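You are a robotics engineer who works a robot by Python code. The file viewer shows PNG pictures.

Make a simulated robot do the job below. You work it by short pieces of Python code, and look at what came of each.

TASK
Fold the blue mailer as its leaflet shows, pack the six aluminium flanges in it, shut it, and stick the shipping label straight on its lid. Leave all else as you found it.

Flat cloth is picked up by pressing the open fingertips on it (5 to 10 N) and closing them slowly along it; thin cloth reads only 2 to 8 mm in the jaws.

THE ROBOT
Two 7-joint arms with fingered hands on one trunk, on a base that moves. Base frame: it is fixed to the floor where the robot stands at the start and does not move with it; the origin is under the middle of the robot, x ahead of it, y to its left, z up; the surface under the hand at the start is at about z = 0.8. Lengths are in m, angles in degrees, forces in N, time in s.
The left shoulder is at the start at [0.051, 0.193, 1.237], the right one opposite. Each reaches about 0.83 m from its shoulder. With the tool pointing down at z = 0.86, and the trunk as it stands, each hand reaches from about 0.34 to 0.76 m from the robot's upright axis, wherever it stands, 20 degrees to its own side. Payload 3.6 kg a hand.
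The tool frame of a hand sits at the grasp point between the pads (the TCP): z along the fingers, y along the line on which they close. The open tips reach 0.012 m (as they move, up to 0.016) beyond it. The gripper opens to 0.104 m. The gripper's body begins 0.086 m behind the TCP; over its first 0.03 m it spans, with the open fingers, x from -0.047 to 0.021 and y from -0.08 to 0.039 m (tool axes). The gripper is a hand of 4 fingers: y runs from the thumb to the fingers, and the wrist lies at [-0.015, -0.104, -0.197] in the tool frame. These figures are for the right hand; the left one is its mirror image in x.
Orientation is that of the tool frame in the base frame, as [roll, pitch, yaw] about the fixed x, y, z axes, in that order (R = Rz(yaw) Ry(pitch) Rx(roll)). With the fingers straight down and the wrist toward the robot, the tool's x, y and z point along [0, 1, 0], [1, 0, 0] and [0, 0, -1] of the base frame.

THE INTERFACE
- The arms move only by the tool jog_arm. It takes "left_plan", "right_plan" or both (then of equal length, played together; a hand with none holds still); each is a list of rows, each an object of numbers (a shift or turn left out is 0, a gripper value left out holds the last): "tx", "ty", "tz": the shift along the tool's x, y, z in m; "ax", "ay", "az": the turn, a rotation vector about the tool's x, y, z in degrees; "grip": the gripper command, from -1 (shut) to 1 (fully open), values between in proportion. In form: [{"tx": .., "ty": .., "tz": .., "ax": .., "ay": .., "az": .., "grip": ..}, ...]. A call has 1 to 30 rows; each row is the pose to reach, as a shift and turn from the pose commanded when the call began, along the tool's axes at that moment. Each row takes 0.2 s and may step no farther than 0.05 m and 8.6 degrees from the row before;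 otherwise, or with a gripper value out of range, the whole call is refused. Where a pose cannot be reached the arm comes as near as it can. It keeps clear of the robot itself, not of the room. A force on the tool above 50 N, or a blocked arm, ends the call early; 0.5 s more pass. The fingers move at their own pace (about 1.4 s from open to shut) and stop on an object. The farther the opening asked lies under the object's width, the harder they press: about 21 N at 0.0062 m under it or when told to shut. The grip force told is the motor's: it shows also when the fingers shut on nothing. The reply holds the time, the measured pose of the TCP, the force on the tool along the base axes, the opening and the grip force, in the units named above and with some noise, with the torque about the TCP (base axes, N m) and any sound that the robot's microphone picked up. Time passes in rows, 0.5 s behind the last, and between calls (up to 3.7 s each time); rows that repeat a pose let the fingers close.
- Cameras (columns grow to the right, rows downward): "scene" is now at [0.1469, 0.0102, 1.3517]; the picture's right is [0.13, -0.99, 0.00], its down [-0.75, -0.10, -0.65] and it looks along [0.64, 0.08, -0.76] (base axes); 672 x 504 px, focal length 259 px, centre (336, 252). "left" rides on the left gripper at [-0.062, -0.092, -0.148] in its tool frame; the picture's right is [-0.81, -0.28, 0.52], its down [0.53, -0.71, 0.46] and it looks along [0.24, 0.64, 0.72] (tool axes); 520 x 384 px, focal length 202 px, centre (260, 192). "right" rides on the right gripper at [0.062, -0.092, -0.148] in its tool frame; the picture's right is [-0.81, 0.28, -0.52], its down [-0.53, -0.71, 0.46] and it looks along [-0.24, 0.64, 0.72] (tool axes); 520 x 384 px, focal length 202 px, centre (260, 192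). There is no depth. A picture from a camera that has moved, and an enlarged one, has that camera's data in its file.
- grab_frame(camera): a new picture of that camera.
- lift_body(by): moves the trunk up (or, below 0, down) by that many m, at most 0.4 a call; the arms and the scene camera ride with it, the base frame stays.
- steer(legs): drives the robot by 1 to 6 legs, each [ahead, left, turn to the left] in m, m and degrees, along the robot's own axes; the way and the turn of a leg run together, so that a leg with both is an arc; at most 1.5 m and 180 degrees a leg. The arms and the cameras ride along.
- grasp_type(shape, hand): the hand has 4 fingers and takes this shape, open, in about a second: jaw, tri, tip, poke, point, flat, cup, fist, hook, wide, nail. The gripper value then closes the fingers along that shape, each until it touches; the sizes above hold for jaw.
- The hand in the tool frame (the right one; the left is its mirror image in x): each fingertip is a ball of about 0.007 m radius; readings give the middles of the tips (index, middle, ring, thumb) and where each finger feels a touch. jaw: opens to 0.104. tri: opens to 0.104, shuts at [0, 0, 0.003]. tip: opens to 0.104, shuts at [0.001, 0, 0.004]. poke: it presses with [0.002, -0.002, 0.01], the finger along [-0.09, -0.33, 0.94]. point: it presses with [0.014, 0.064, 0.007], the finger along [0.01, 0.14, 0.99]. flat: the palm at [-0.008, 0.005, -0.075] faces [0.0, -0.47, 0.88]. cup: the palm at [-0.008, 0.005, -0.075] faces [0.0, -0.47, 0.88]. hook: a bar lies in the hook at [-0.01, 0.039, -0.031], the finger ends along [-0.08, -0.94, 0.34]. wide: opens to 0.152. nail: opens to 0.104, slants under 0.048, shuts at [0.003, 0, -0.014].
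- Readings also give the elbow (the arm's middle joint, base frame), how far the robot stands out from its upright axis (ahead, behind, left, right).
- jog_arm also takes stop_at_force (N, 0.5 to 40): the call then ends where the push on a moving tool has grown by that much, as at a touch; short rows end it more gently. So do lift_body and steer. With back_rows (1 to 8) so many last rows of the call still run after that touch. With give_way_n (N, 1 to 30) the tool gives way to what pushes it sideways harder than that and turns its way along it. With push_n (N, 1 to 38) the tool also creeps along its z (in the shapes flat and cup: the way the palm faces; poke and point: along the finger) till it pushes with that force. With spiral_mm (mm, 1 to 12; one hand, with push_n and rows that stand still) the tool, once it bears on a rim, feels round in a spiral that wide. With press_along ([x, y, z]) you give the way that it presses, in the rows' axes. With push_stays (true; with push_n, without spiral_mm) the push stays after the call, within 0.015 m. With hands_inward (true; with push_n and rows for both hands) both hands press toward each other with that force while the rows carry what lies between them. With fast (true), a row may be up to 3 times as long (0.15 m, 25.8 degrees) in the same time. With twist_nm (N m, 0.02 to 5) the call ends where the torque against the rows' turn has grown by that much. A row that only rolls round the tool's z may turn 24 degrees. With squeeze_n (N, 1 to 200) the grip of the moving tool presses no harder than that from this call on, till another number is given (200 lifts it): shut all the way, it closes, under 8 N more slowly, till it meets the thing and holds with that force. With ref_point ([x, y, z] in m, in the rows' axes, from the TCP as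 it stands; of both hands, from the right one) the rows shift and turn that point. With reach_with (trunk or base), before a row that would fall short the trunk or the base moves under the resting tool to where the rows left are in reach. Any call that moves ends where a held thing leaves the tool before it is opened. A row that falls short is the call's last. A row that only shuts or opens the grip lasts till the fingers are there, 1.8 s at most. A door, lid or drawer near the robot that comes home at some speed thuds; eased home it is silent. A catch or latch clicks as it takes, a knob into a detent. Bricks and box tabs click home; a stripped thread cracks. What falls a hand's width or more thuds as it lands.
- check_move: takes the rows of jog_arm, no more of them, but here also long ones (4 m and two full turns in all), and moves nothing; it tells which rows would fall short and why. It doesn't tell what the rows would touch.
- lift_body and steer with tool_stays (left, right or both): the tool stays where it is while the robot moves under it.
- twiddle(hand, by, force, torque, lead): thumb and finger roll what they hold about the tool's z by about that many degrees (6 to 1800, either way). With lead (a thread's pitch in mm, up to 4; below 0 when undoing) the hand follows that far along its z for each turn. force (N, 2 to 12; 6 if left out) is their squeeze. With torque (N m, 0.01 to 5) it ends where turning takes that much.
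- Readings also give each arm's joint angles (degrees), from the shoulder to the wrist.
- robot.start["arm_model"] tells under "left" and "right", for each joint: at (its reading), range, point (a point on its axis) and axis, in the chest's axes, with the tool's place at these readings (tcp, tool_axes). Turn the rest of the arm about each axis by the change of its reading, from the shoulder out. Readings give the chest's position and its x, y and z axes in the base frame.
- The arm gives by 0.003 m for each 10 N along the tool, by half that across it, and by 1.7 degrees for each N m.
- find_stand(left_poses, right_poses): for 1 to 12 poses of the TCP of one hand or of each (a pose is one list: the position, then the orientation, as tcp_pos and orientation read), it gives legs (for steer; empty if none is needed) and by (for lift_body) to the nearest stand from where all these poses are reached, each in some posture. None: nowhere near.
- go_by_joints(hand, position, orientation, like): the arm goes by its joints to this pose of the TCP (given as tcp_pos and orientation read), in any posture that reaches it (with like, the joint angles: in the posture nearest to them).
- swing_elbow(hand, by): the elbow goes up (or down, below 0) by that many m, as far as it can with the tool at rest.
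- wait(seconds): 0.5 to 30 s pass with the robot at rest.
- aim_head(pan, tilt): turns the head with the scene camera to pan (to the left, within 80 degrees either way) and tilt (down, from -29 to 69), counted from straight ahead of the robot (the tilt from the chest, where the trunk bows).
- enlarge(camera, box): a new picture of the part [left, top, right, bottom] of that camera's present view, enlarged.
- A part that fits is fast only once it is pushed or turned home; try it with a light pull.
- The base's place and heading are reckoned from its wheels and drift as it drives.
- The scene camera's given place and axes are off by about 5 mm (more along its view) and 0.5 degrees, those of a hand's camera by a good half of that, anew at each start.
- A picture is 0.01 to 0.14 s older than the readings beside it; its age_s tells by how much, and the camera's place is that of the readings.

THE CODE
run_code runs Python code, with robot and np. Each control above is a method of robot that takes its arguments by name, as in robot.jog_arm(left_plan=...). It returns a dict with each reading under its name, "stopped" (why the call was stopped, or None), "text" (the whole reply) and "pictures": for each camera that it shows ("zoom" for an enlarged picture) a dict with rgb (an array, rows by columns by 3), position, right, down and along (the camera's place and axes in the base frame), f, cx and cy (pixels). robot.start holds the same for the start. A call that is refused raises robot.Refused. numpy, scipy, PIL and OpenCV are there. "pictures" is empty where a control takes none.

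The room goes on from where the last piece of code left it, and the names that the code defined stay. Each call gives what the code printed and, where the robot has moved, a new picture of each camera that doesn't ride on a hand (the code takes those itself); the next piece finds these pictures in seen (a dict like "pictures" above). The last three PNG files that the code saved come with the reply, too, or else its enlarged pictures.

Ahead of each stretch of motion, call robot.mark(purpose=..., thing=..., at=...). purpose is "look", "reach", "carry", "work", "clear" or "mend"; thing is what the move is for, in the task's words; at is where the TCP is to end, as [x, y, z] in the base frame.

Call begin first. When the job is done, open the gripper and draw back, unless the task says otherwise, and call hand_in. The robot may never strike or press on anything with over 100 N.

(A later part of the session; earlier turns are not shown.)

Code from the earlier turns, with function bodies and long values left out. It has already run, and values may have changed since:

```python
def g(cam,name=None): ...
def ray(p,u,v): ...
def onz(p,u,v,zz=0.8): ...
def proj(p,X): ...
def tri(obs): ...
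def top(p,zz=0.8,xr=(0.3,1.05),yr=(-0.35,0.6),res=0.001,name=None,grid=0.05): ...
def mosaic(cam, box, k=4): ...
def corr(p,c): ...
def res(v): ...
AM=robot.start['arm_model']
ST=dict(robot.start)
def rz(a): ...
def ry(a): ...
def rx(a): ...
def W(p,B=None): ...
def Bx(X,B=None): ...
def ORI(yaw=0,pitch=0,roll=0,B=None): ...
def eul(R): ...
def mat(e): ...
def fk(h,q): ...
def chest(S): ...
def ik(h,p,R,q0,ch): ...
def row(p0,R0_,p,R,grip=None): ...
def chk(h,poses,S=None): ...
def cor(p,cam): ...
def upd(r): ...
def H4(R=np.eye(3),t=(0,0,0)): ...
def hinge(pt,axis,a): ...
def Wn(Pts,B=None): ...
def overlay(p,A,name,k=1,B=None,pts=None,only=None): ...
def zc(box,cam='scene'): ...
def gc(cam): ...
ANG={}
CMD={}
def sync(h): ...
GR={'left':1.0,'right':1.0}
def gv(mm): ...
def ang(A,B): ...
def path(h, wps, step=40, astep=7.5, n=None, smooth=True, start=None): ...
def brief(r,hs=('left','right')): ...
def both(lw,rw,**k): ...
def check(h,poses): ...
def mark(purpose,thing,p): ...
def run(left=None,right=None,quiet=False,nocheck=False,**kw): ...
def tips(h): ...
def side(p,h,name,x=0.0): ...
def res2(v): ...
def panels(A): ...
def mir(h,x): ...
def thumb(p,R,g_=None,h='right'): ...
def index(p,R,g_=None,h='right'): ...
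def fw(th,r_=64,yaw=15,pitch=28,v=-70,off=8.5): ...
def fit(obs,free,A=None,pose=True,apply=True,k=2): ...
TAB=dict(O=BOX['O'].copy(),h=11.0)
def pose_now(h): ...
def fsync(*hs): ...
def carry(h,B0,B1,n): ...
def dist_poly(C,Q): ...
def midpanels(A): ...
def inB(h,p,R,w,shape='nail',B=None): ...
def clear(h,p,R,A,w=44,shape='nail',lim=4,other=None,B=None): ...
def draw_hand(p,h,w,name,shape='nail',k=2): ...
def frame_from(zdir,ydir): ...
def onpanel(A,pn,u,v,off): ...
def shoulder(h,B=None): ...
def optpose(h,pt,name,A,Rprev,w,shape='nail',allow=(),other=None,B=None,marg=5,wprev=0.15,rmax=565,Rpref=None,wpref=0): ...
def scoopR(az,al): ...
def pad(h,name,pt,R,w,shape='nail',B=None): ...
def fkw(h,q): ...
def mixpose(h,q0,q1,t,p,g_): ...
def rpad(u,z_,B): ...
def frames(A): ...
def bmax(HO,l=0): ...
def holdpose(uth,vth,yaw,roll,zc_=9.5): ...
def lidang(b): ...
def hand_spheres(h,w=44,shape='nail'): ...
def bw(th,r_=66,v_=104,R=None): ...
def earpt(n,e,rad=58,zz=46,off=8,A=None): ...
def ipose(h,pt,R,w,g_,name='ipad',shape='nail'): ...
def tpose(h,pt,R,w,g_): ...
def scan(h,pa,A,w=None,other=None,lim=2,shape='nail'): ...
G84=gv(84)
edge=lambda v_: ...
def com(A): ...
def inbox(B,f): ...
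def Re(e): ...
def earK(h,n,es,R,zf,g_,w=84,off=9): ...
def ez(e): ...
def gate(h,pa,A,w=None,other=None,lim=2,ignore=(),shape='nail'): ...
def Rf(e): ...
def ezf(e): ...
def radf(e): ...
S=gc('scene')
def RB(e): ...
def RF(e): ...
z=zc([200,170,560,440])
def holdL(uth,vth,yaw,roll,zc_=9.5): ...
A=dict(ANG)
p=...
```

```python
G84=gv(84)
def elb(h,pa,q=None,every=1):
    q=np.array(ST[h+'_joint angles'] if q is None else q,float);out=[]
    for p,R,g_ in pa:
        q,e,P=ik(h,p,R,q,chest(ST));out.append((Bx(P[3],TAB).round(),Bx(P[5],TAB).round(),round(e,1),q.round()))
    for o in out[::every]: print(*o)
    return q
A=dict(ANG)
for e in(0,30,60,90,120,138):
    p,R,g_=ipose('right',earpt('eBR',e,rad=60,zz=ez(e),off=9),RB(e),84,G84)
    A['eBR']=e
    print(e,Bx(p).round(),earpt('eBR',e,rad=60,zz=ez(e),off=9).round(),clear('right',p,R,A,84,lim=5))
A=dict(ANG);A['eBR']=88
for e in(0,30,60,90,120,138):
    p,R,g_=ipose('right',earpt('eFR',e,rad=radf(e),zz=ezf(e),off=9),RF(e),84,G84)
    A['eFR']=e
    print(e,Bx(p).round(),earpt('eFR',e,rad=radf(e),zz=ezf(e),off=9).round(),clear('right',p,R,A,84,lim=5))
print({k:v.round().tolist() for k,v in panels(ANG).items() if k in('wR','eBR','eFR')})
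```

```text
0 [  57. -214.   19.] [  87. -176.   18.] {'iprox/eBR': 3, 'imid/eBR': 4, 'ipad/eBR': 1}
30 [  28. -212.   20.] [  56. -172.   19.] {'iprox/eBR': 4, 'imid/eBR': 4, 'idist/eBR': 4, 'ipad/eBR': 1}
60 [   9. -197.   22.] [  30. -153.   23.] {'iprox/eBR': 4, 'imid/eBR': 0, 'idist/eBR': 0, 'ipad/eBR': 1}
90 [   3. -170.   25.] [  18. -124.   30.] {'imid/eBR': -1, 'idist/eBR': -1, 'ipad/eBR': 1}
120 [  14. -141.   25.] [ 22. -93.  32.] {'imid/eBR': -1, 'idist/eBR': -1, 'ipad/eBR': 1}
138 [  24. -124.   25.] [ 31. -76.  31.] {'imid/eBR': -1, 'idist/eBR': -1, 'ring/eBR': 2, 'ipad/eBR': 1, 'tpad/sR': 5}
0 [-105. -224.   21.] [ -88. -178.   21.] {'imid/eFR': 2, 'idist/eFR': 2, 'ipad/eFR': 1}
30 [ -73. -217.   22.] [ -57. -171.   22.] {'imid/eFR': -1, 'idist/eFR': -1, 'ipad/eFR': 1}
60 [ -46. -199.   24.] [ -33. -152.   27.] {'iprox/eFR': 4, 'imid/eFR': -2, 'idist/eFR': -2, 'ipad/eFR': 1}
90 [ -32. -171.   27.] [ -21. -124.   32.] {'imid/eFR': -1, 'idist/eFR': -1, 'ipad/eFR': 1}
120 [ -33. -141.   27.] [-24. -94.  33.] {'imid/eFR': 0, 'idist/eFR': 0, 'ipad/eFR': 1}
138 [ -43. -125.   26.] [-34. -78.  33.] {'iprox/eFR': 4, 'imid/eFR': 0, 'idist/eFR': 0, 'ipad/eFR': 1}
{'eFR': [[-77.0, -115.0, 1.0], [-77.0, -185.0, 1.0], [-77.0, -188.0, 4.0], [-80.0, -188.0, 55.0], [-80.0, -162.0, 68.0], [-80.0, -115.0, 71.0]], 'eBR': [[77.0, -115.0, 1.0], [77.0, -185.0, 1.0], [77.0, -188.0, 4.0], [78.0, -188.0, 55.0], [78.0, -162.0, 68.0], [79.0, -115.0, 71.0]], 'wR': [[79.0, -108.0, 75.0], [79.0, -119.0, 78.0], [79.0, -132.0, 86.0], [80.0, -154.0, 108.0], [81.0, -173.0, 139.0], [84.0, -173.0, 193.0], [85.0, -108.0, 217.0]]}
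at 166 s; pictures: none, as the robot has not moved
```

```python
A=dict(ANG)
p0,R0_=pose_now('right')
kB0=ipose('right',earpt('eBR',0,rad=60,zz=ez(0),off=13),RB(0),84,G84)
st=(W((-6,-22,22)),R0_,G84)
wp=[(W((-4,-110,32)),ORI(72,0,0),G84),(W((8,-215,32)),ORI(62,2,8),G84),(W((36,-250,27)),RB(0),G84),(W((60,-243,22)),RB(0),G84),kB0]
pa=path('right',wp,start=st)
scan('right',pa,A,84,lim=6)
q=elb('right',pa)
# with elbow lowered
qs=np.array(ST['right_joint angles'],float)
for q2 in(-40,-30,-20,-10):
    qq=qs.copy();qq[2]=q2;qq[1]=30
    print('--',q2);elb('right',[st]+pa,qq,every=4)
```

```text
7 {'ipad/eBR': 5}
[-295. -442.  256.] [-111. -221.  226.] 0.0 [ 38.  56. -49. 124.  58. -52. -20.]
[-308. -464.  286.] [-109. -262.  229.] 0.0 [ 36.  63. -47. 123.  67. -47. -25.]
[-321. -482.  318.] [-108. -308.  227.] 0.0 [ 34.  70. -45. 120.  79. -42. -32.]
[-330. -494.  346.] [-106. -357.  224.] 0.0 [ 32.  76. -44. 115.  94. -38. -43.]
[-334. -497.  359.] [-101. -395.  221.] 0.0 [ 31.  79. -43. 109. 107. -37. -52.]
[-334. -498.  361.] [ -96. -425.  214.] 0.0 [ 31.  79. -43. 103. 116. -37. -55.]
[-323. -490.  339.] [ -71. -435.  206.] 0.0 [ 36.  74. -43.  96. 115. -41. -52.]
[-312. -481.  319.] [ -60. -402.  201.] 0.0 [ 38.  70. -44.  98. 106. -41. -43.]
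-- -40
[-318. -381.  187.] [-111. -180.  220.] 0.0 [ 28.  40. -35. 124.  49. -66. -27.]
[-360. -476.  295.] [-106. -357.  224.] 0.0 [ 13.  66. -17. 115.  87. -51. -43.]
[-335. -459.  269.] [ -60. -402.  201.] 0.0 [ 23.  60. -19.  98.  94. -54. -40.]
-- -30
[-333. -360.  170.] [-111. -180.  220.] 0.0 [ 24.  34. -29. 124.  47. -71. -32.]
[-377. -454.  257.] [-106. -357.  224.] 0.0 [  9.  56.  -7. 115.  82. -61. -44.]
[-344. -439.  238.] [ -60. -402.  201.] 0.0 [ 20.  52.  -9.  98.  87. -62. -40.]
-- -20
[-345. -339.  157.] [-111. -180.  220.] 0.0 [ 21.  30. -24. 124.  46. -75. -36.]
[-387. -429.  226.] [-106. -357.  224.] 0.0 [  8.  48.  -0. 115.  78. -69. -46.]
[-348. -417.  214.] [ -60. -402.  201.] 0.0 [ 19.  46.  -2.  98.  82. -69. -41.]
-- -10
[-355. -318.  146.] [-111. -180.  220.] 0.0 [ 19.  25. -20. 124.  44. -78. -40.]
[-391. -405.  203.] [-106. -357.  224.] 0.0 [  9.  42.   4. 115.  74. -76. -48.]
[-349. -397.  195.] [ -60. -402.  201.] 0.0 [ 19.  40.   3.  98.  77. -75. -42.]
at 166 s; pictures: none, as the robot has not moved
```

```python
A=dict(ANG)
wl=[ipose('left',earpt('eFL',e,rad=radf(e),zz=z_,off=o),Rf(140),84,G84) for e,z_,o in((115,33,10),(95,36,12),(80,52,14))]
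pH,RH=holdL(-30,84,-50,4,7)
wl+=[(W((-30,178,95)),ORI(-72,8,0),G84),(W((-22,150,108)),ORI(-64,4,2),G84)]
pl=path('left',wl,step=30)
def AL(i):
    a=dict(ANG);a['eFL']=88;return a
scan('left',pl,AL,84,lim=3)
print([Bx(x[0]).round().tolist() for x in pl])
a,b_=pose_now('right');print(Bx(a).round(1),Bx(CMD['right'][0]).round(1))
```

```text
0 {'mid/eFL': 0}
1 {'imid/eFL': -3, 'idist/eFL': -3, 'ipad/eFL': 0}
[[-31.0, 147.0, 29.0], [-30.0, 172.0, 33.0], [-34.0, 187.0, 53.0], [-32.0, 182.0, 82.0], [-28.0, 173.0, 100.0], [-22.0, 150.0, 108.0]]
[ -6.2 -21.8   8.9] [ -5.3 -22.7  -0.7]
at 166 s; pictures: none, as the robot has not moved
```

```python
a,b_=pose_now('right');CMD['right']=[a-[0,0,.009],b_]
c0=CMD['right'][0].copy()
pr=[(c0,b_,G84)]*2+[(c0+[0,0,dz],b_,G84) for dz in(.006,.014,.022,.026)]
mark('clear','blue mailer front-left ear',pl[-1][0])
r=run(left=pl,right=pr)
fsync('left','right')
mark('reach','blue mailer back-right ear',CMD['right'][0])
r=upd(robot.swing_elbow(hand='right',by=-0.08));print(r['text'][:200])
print(Bx(ST['right_elbow'],TAB).round(),ST['right_joint angles'],ST['stands out'],Bx(ST['right_tcp_pos']).round())
z=zc([200,170,560,440]);overlay(z,ANG,'z.png',k=2)
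```

```text
> left joints allow a turn about the tool's z of: [250.0, -30.0]
  > right joints allow a turn about the tool's z of: [110.0, -240.0]
left B [-22.  150.  107.5] F [-0.4 -0.8  1.1] w 0.0842 gf 0.1 err [ 0.   0.  -0.5] 0.8 elb [-291.  383.  164.] {}
right B [ -7.3 -25.5  21.6] F [ 0.3 -0.2  0.3] w 0.0837 gf 0.0 err [-1.2 -3.7 -4.3] 0.4 elb [-183. -375.  230.] {}
t: 170.0
left_tcp_pos: [0.3808, 0.259, 0.9105]
left_orientation: [176.0, -1.8, 32.5]
left_contact_force: [0.3, -0.3, 0.0]
left_ft_torque: [-0.01, 0.03, 0.0]
left_grip_width: 0.0842
left_finger_force: 
[-352. -333.  151.] [18.9, 27.8, -22.0, 123.8, 45.8, -76.2, -37.9] [0.385, 0.26, 0.418, 0.4] [ -7. -24.  22.]
at 170 s; pictures: scene, z.png
```

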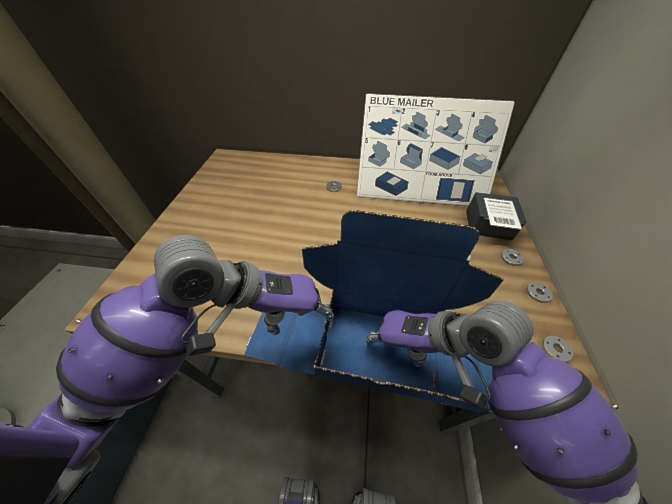

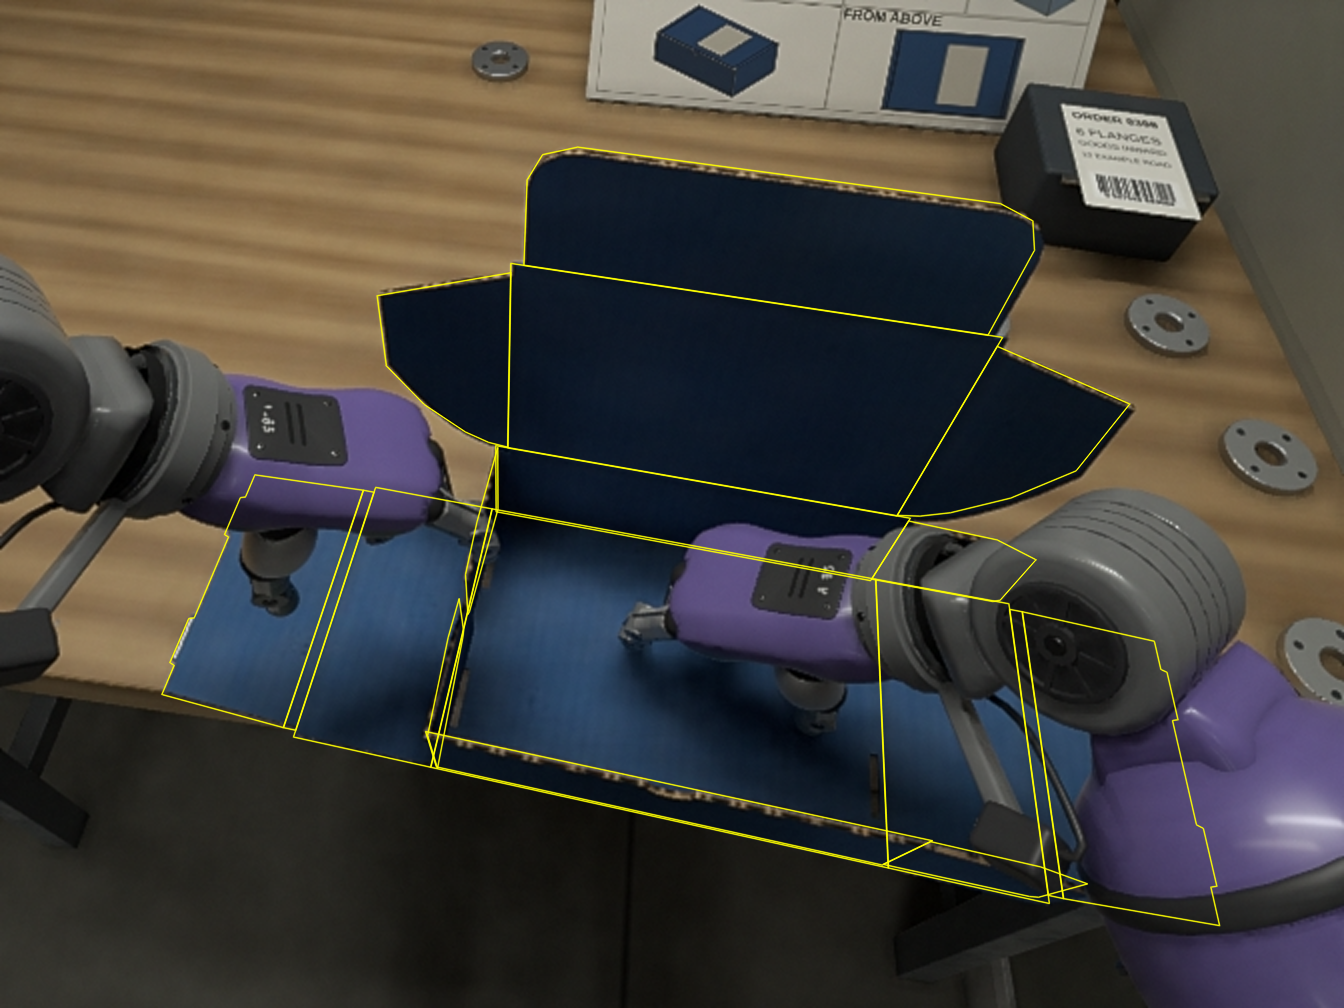

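```python
fsync('left','right')
A=dict(ANG)
wp=[(W((-4,-110,32)),ORI(72,0,0),G84),(W((8,-205,32)),ORI(62,2,8),G84),(W((34,-242,28)),RB(0),G84)]
pH,RH=holdL(-30,84,-50,4,7)
wl=[(W((-8,75,108)),ORI(-54,1,3),G84),(pH+[0,0,.075],RH,G84),(pH+[0,0,.008],RH,G84)]
d=both(wl,wp,step=34)
gate('left',d['left'],A,84,lim=3);gate('right',d['right'],A,84,lim=3)
for a_,b_ in zip(d['left'],d['right']):
    c=clear('left',a_[0],a_[1],A,84,lim=0,other=inB('right',b_[0],b_[1],84))
    if c: print(c)
elb('right',d['right'],every=2)
mark('reach','blue mailer back-right ear',kB0[0])
r=run(**d)
print(Bx(ST['right_elbow'],TAB).round(),ST['right_joint angles'],ST['stands out'])
p=gc('right');overlay(p,ANG,'r.png',k=2)
```

```text
[-357. -353.  162.] [-111. -214.  224.] 0.0 [ 18.  31. -18. 124.  51. -76. -38.]
[-372. -388.  185.] [-108. -276.  229.] 0.0 [ 14.  38.  -9. 123.  62. -75. -41.]
[-386. -417.  211.] [-105. -349.  224.] 0.0 [  9.  45.   1. 116.  74. -72. -45.]
[-385. -429.  223.] [ -97. -406.  217.] 0.0 [  9.  47.   5. 107.  83. -71. -45.]
  > left joints allow a turn about the tool's z of: [220.0, -30.0]
  > right joints allow a turn about the tool's z of: [170.0, -150.0]
left B [ 3.4 49.1 17.2] F [0.4 0.6 0.4] w 0.0842 gf 0.1 err [ 0.8  2.8 -1.1] 0.2 elb [-285.  296.  131.] {}
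right B [  32.3 -242.2   30.2] F [0.7 0.4 0.8] w 0.0837 gf 0.1 err [-1.7 -0.2  2.2] 0.2 elb [-282. -375.  209.] {}
[-379. -414.  209.] [10.5, 43.0, 9.8, 101.8, 81.5, -74.9, -44.0] [0.429, 0.26, 0.328, 0.509]
at 173 s; pictures: scene, r.png
```

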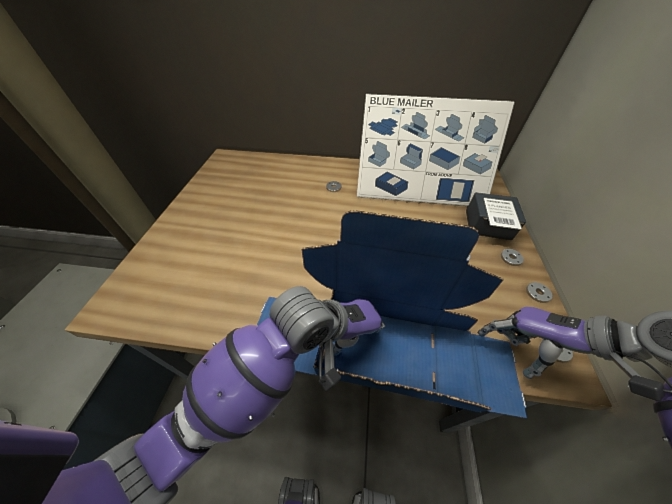

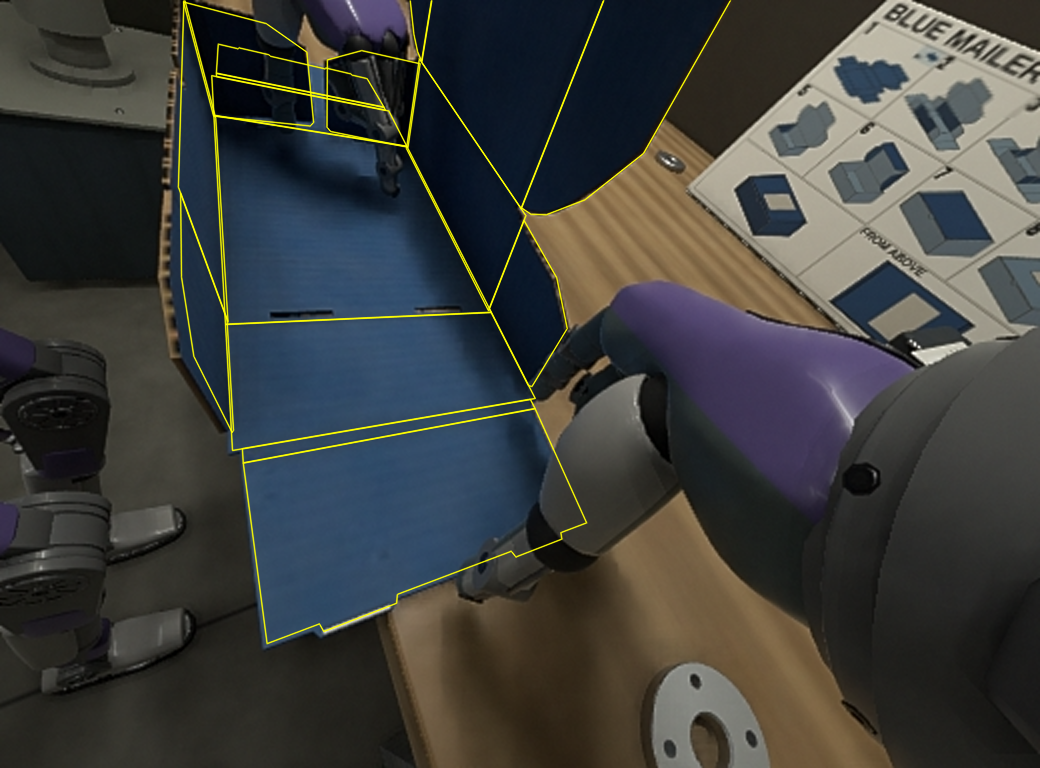

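```python
mark('work','blue mailer (hold the base down)',pH)
r=run(left=[(pH+[0,0,.001],RH,G84)]*4,push_n=30,push_stays=True)
print(r['text'][:0],ST.get('left_still pressing with'))
A=dict(ANG)
kB0=ipose('right',earpt('eBR',0,rad=60,zz=ez(0),off=13),RB(0),84,G84)
pa=path('right',[(W((50,-239,25)),RB(0),G84),(W((62,-231,21)),RB(0),G84),kB0],step=16)
gate('right',pa,A,84,lim=2)
mark('reach','blue mailer back-right ear',kB0[0])
r=run(right=pa)
print(ST['stands out'])
p=gc('right');overlay(p,ANG,'r.png',k=2,pts=tips('right'))
z=zc([330,230,600,432]);overlay(z,ANG,'z.png',k=2,pts=tips('right'))
```

```text
> left joints allow a turn about the tool's z of: [220.0, -30.0]
left B [ 5.4 46.5  9.7] F [-4.3  1.2 30.4] w 0.0862 gf 0.1 err [-0.9 -0.   9.1] 0.0 elb [-283.  294.  133.] {'mean force': [-2.61, -0.11, 25.58], 'touch': [[-0.0028, 0.0535, 0.0117], None, None, [-0.0027, -0.0587, 0.0109]]}
 30
  > right joints allow a turn about the tool's z of: [120.0, -150.0]
right B [  59.1 -214.5   23.3] F [0.1 0.5 0.1] w 0.0837 gf 0.0 err [-2.1 -0.2  4.4] 0.3 elb [-255. -359.  200.] {}
[0.459, 0.26, 0.329, 0.491]
at 176 s; pictures: scene, r.png, z.png
```

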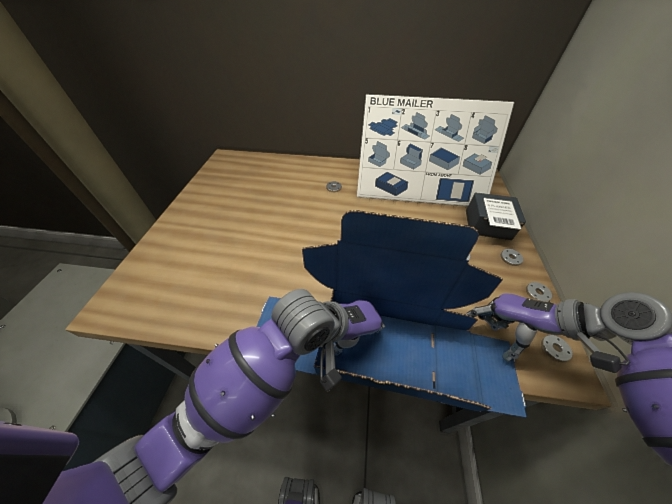

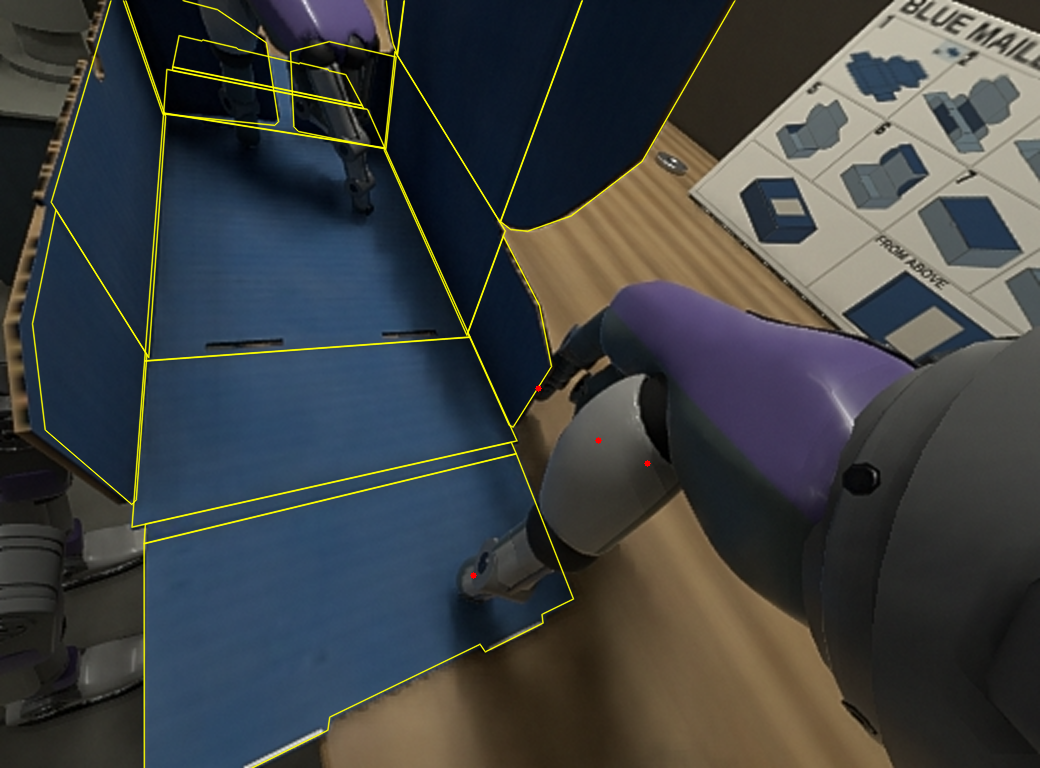

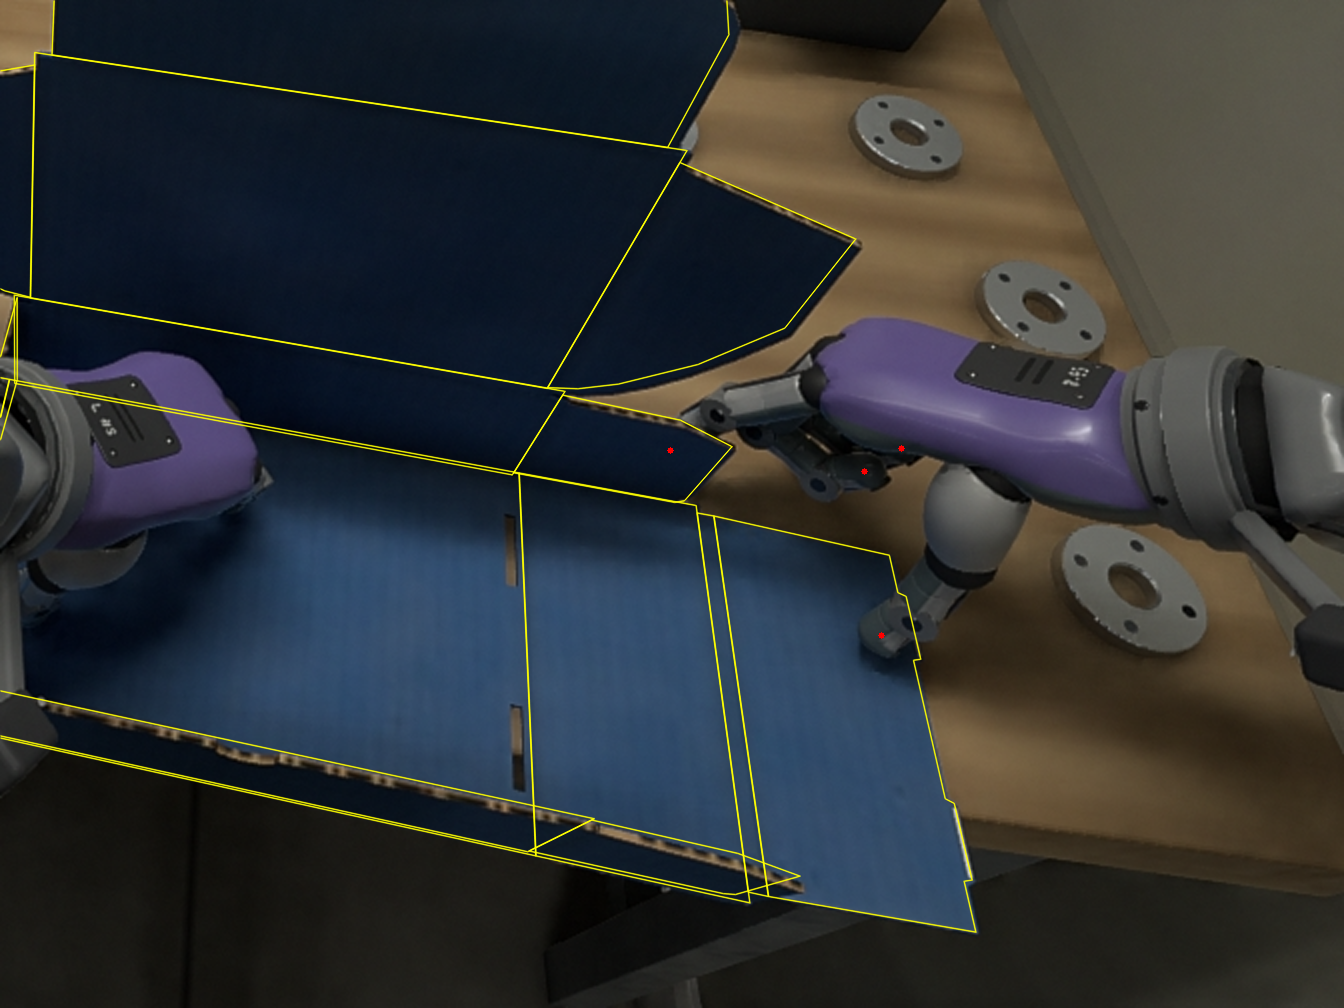

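```python
fsync('right');print(Bx(CMD['right'][0]).round(1))
es=[0,10,20,32,45,60,75,90,105,120,130,138]
pa=[ipose('right',earpt('eBR',e,rad=60,zz=ez(e),off=9),RB(e),84,G84) for e in es]
mark('work','blue mailer back-right ear',pa[-1][0])
r=run(right=pa,stop_at_force=4.5)
print(r['stopped'],ST['stands out'],Bx(ST['left_tcp_pos']).round(1))
A=dict(ANG);A['eBR']=138
p=gc('right');overlay(p,A,'r.png',k=2,pts=tips('right'))
z=zc([200,170,560,440]);overlay(z,A,'z.png',k=2,pts=tips('right'))
```

```text
[  60.5 -213.2   22.6]
  > right joints allow a turn about the tool's z of: [110.0, -150.0]
right B [  24.2 -125.1   22.8] F [-0.1  0.5 -0.4] w 0.0838 gf 0.1 err [ 0.1 -1.  -2.4] 0.5 elb [-251. -343.  185.] {'touch': [[-0.0046, 0.0557, 0.0019], None, None, None]}
None [0.415, 0.26, 0.328, 0.451] [ 5.8 46.3  9.4]
at 182 s; pictures: scene, r.png, z.png
```

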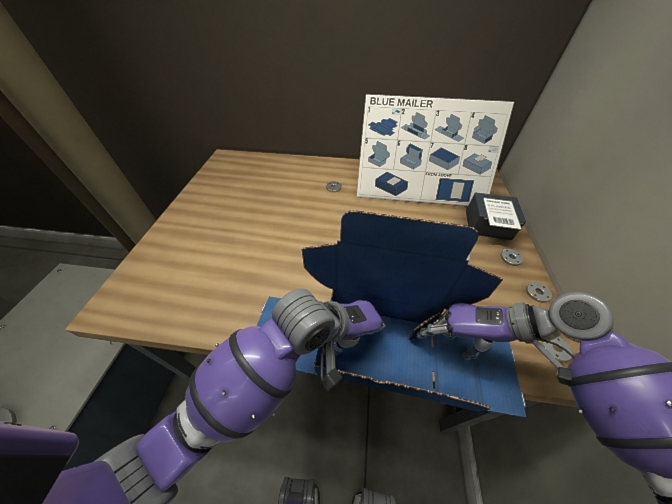

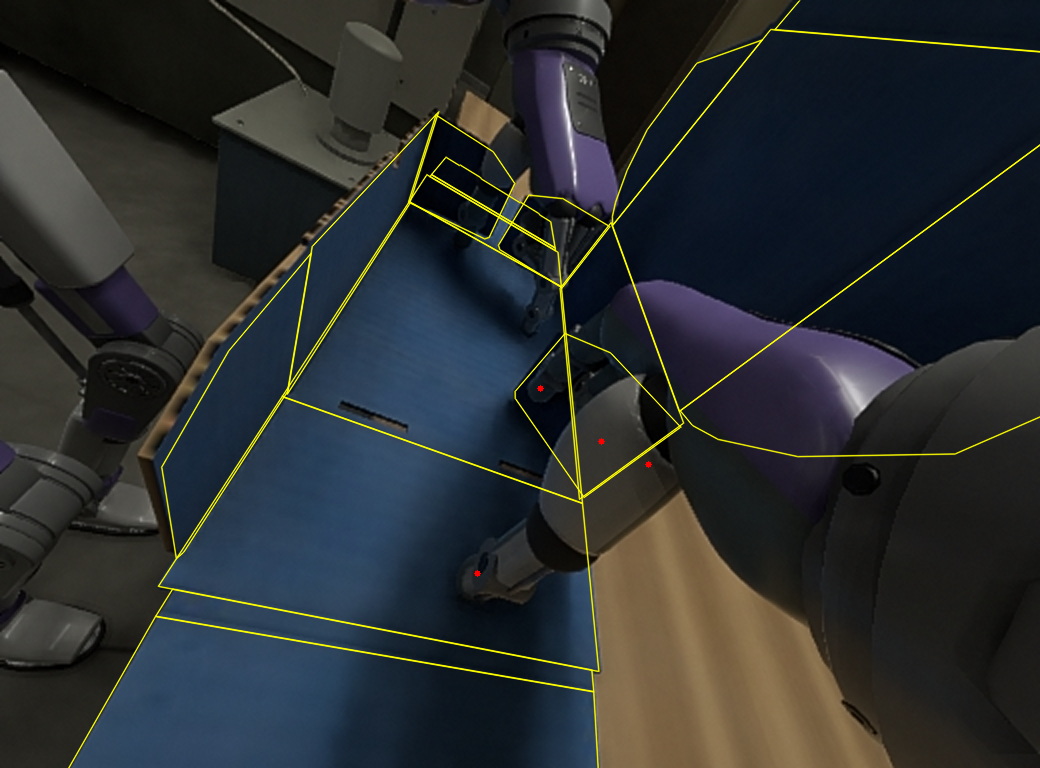

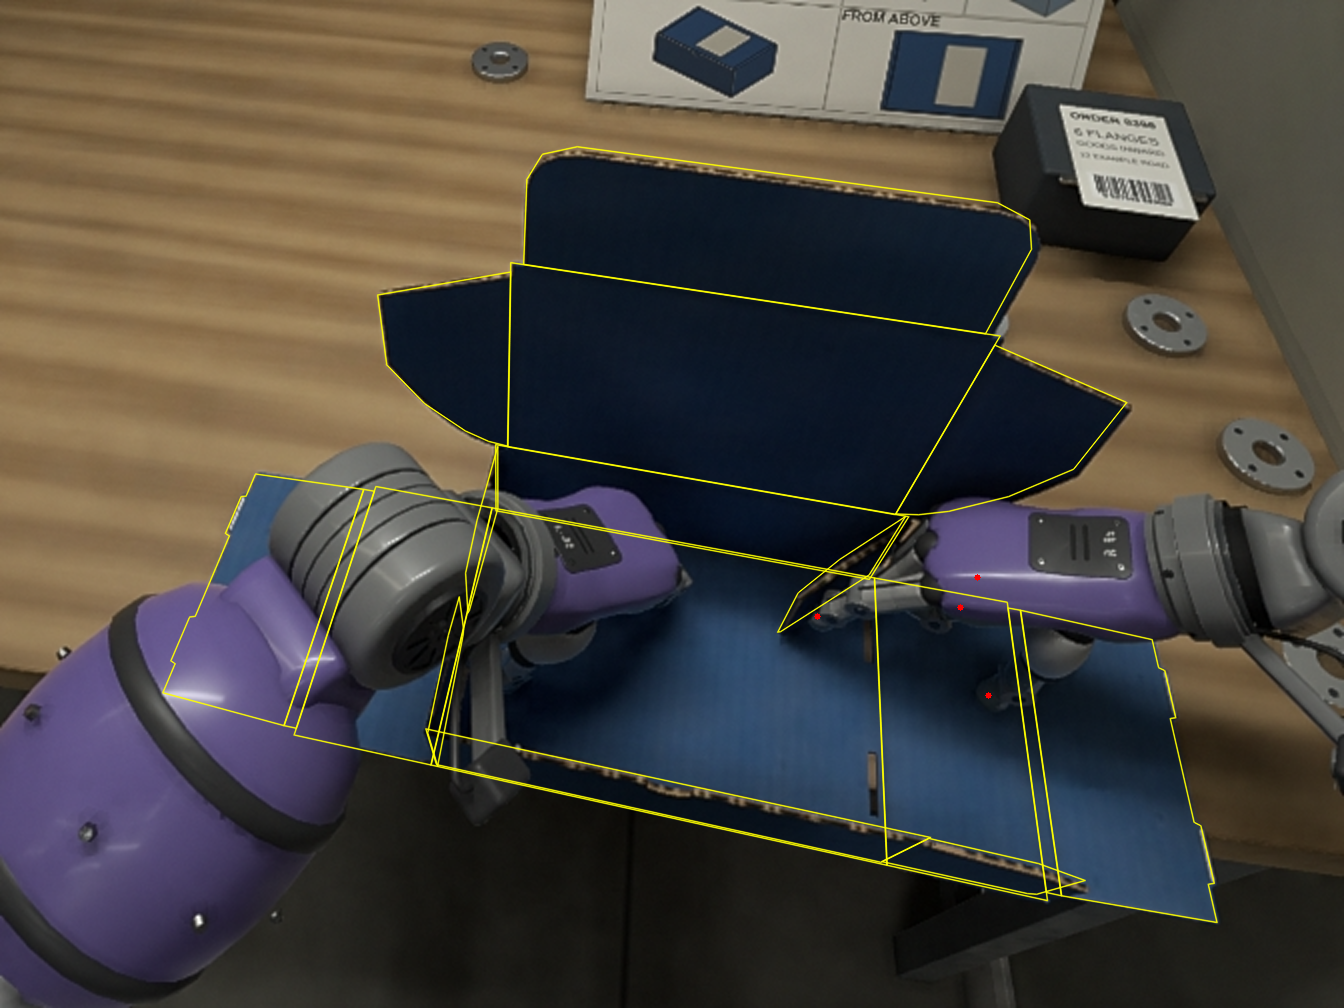

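```python
ANG['eBR']=88;ANG['f']=85.5
A=dict(ANG)
kF0=ipose('right',earpt('eFR',0,rad=radf(0),zz=ezf(0),off=14),RF(0),84,G84)
w0=[ipose('right',earpt('eBR',e,rad=60,zz=31,off=o),RB(e),84,G84) for e,o in((115,10),(90,12))]
for nm,wp in(('round',w0+[ipose('right',(-20,-170,30),ORI(72,8,-4),84,G84),ipose('right',(-66,-202,26),RF(0),84,G84),ipose('right',(-94,-200,23),RF(0),84,G84),kF0]),
  ('over',w0+[ipose('right',(-25,-160,55),ORI(72,8,-4),84,G84),ipose('right',(-65,-180,78),RF(0),84,G84),ipose('right',(-96,-180,72),RF(0),84,G84),kF0])):
    pa=path('right',wp,step=25);print(nm,len(pa));scan('right',pa[2:],A,84,lim=3);elb('right',pa,every=2)
```

```text
round 9
[-366. -396.  193.] [ -80. -350.  195.] 0.0 [ 15.  40.  -3. 107.  85. -76. -65.]
[-412. -420.  219.] [-125. -381.  204.] 0.0 [  2.  45.   6. 112.  86. -68. -63.]
[-468. -433.  254.] [-185. -397.  210.] 0.0 [-15.  48.  16. 119.  86. -59. -71.]
[-532. -427.  299.] [-259. -395.  210.] 0.0 [-36.  45.  25. 127.  84. -44. -79.]
[-548. -420.  307.] [-283. -369.  204.] 0.0 [-40.  43.  22. 131.  78. -40. -77.]
over 11
[-365. -395.  192.] [ -79. -348.  195.] 0.0 [ 15.  40.  -3. 107.  85. -76. -65.]
[-406. -418.  216.] [-120. -376.  206.] 0.0 [  4.  45.   5. 112.  85. -68. -62.]
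[-458. -433.  250.] [-173. -384.  234.] 0.0 [-12.  48.  17. 123.  86. -63. -64.]
[-527. -426.  290.] [-243. -376.  261.] 0.0 [-33.  44.  31. 136.  81. -54. -67.]
[-564. -414.  320.] [-285. -371.  253.] 0.0 [-45.  41.  33. 139.  81. -47. -73.]
[-555. -407.  295.] [-283. -369.  204.] 0.0 [-38.  40.  23. 131.  78. -44. -78.]
at 182 s; pictures: none, as the robot has not moved
```

```python
mark('reach','blue mailer front-right ear',kF0[0])
r=upd(robot.swing_elbow(hand='right',by=-0.04))
print(Bx(ST['right_elbow'],TAB).round(),ST['right_joint angles'],ST['stands out'],Bx(ST['right_tcp_pos']).round(), ST.get('left_still pressing with'),ST['left_contact_force'])
fsync('right')
wp=w0+[ipose('right',(-20,-168,30),ORI(70,8,-4),84,G84),ipose('right',(-66,-201,26),RF(0),84,G84),ipose('right',(-95,-199,23),RF(0),84,G84),kF0]
pa=path('right',wp,step=24);gate('right',pa[2:],ANG,84,lim=2);elb('right',pa,every=2)
```

```text
[-347. -313.  142.] [19.7, 20.9, 7.7, 105.0, 70.1, -94.1, -67.8] [0.415, 0.26, 0.328, 0.408] [  23. -125.   23.] 30 [-2.1, -1.2, 27.2]
Traceback (most recent call last):
  File "code88", line 6, in <module>
    pa=path('right',wp,step=24);gate('right',pa[2:],ANG,84,lim=2);elb('right',pa,every=2)
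                                ~~~~^^^^^^^^^^^^^^^^^^^^^^^^^^^^^
  File "code71", line 7, in gate
    if bad: raise RuntimeError(str(bad))
            ^^^^^^^^^^^^^^^^^^^^^^^^^^^^
RuntimeError: [(5, {'imid/eFR': 0, 'idist/eFR': 1})]
at 183 s; pictures: scene
```

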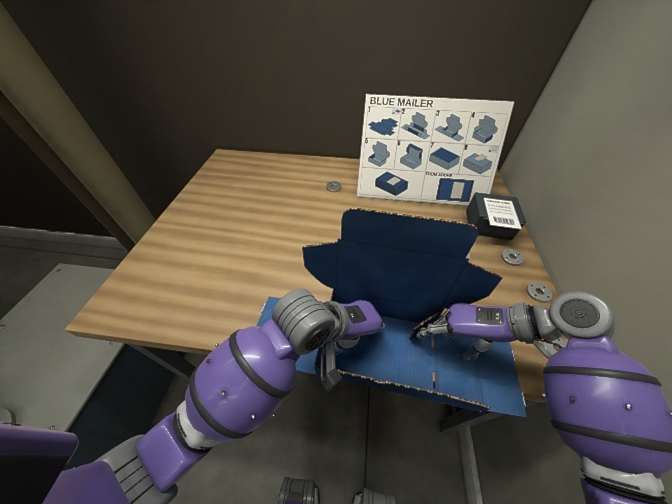

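```python
wp=w0+[ipose('right',(-20,-170,30),ORI(70,8,-4),84,G84),ipose('right',(-64,-206,26),RF(0),84,G84),ipose('right',(-96,-204,23),RF(0),84,G84),kF0]
pa=path('right',wp,step=24);gate('right',pa[2:],ANG,84,lim=2);elb('right',pa,every=2)
print(check('right',pa))
r=run(right=pa)
print(ST['stands out'])
p=gc('right');overlay(p,ANG,'r.png',k=2,pts=tips('right'))
z=zc([240,230,600,500]);overlay(z,ANG,'z.png',k=2,pts=tips('right'))
```

```text
[-364. -322.  148.] [ -80. -349.  195.] 0.0 [ 17.  23.  11. 107.  73. -94. -69.]
[-406. -340.  159.] [-122. -378.  203.] 0.0 [  8.  26.  17. 112.  74. -88. -66.]
[-463. -351.  179.] [-178. -393.  209.] 0.0 [ -4.  28.  24. 119.  75. -81. -72.]
[-527. -353.  214.] [-242. -402.  210.] 0.0 [-20.  27.  31. 125.  78. -70. -82.]
[-570. -345.  245.] [-287. -394.  206.] 0.0 [-31.  26.  32. 129.  80. -63. -88.]
every row is in reach
  > right joints allow a turn about the tool's z of: [20.0, -220.0]
right B [-111.  -224.    19.9] F [-0.2  0.   0.7] w 0.0834 gf 0.1 err [-0.8 -0.5  0. ] 0.5 elb [-471. -253.  203.] {}
[0.407, 0.26, 0.328, 0.435]
at 186 s; pictures: scene, r.png, z.png
```

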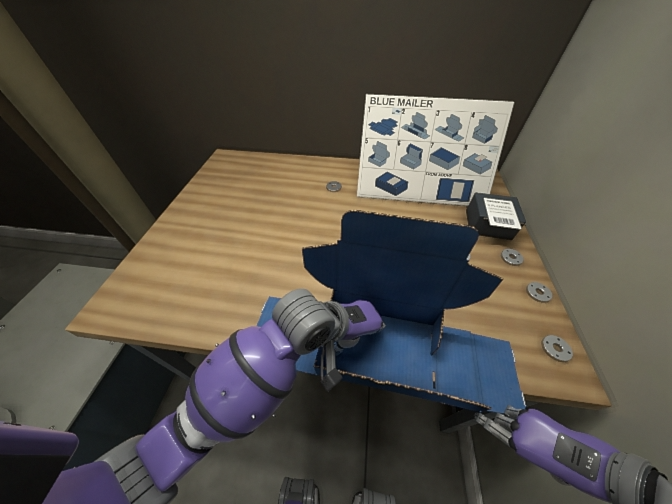

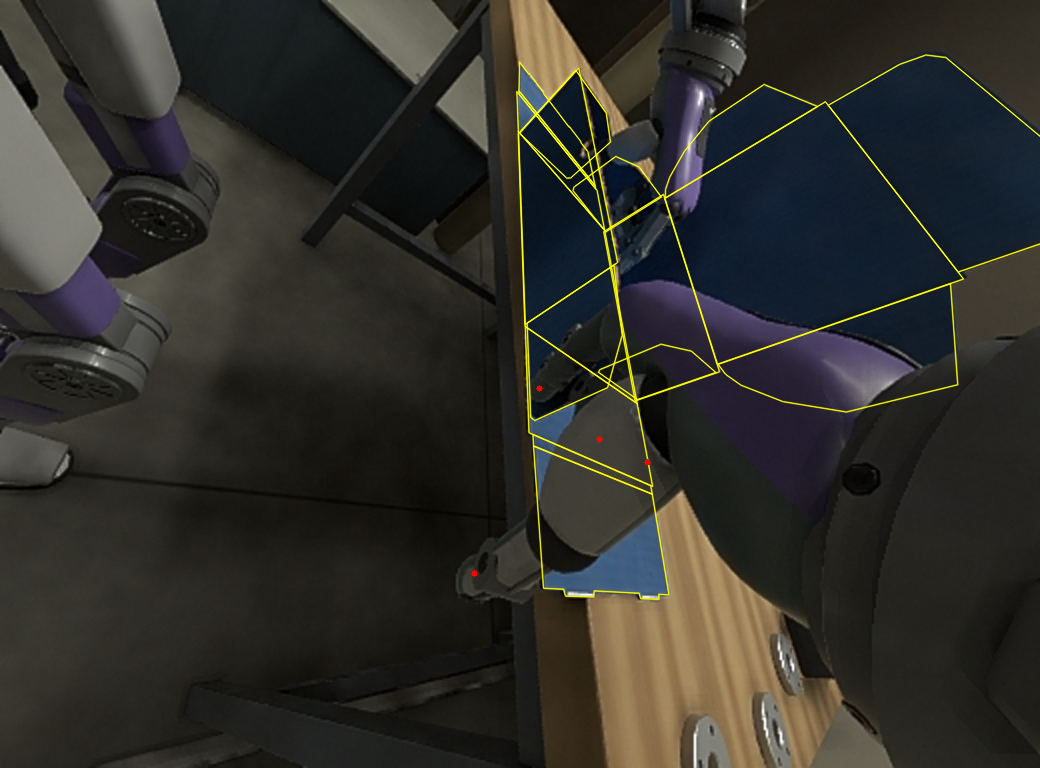

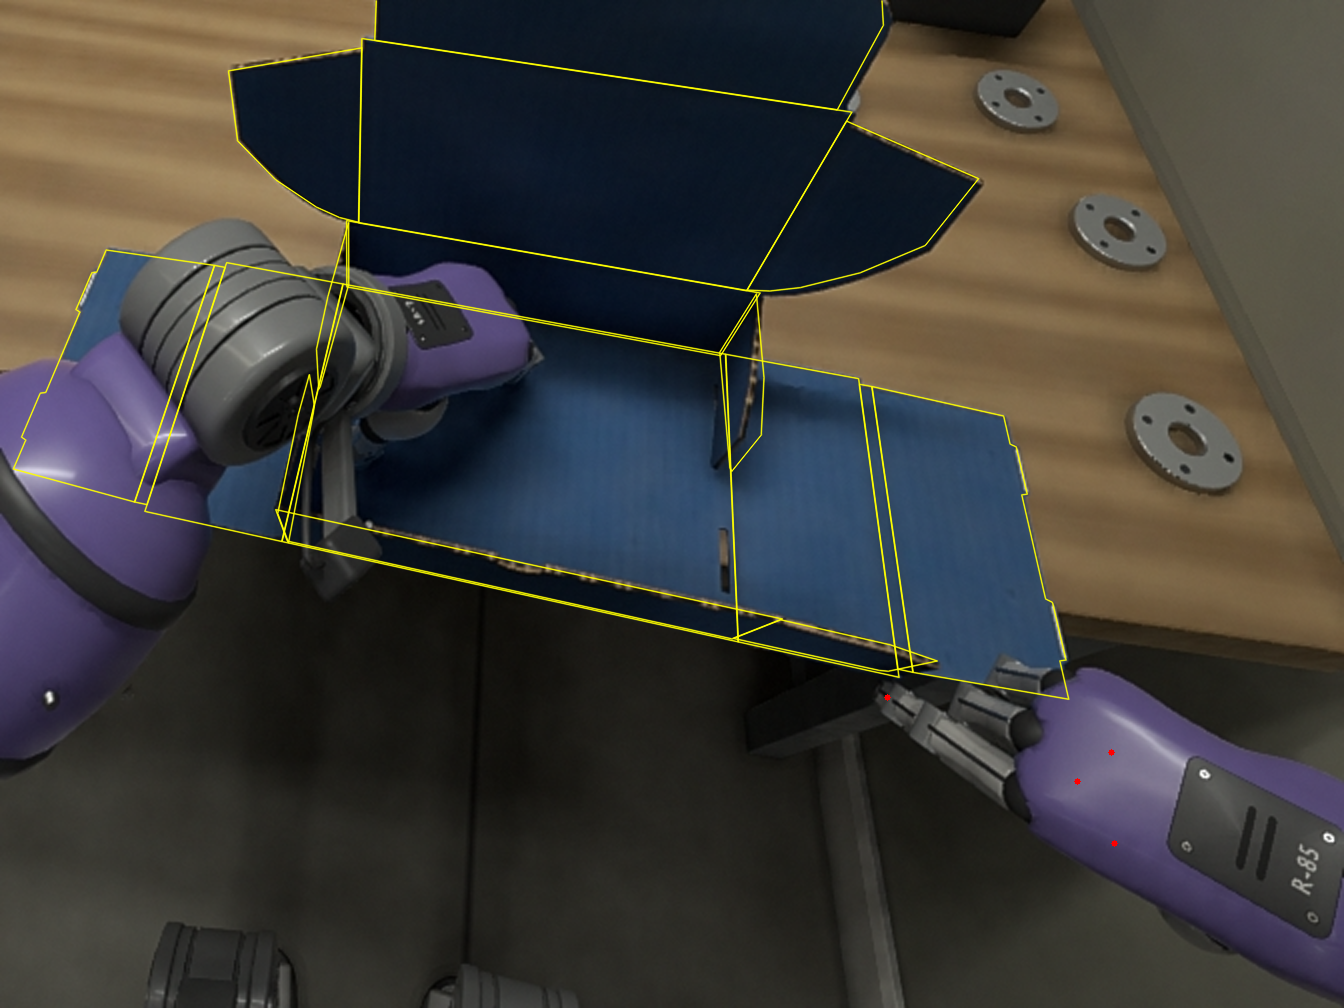

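```python
ANG['eBR']=96
es=[0,10,20,32,45,60,75,90,105,118,127,133]
pa=[ipose('right',earpt('eFR',e,rad=radf(e),zz=ezf(e),off=9),RF(e),84,G84) for e in es]
mark('work','blue mailer front-right ear',pa[-1][0])
r=run(right=pa,stop_at_force=4.5)
print(r['stopped'],ST['stands out'],Bx(ST['left_tcp_pos']).round(1))
A=dict(ANG);A['eFR']=133
p=gc('right');overlay(p,A,'r.png',k=2,pts=tips('right'))
z=zc([240,230,600,500]);overlay(z,A,'z.png',k=2,pts=tips('right'))
```

```text
> right joints allow a turn about the tool's z of: [50.0, -220.0]
right B [ -41.4 -130.5   28.2] F [ 0.5 -0.5 -0.8] w 0.0837 gf 0.0 err [-0.9 -1.1  0.4] 0.2 elb [-343. -285.  153.] {'touch': [[0.004, 0.0561, 0.0016], None, None, None]}
None [0.407, 0.26, 0.327, 0.41] [ 5.8 46.   9.2]
at 192 s; pictures: scene, r.png, z.png
```

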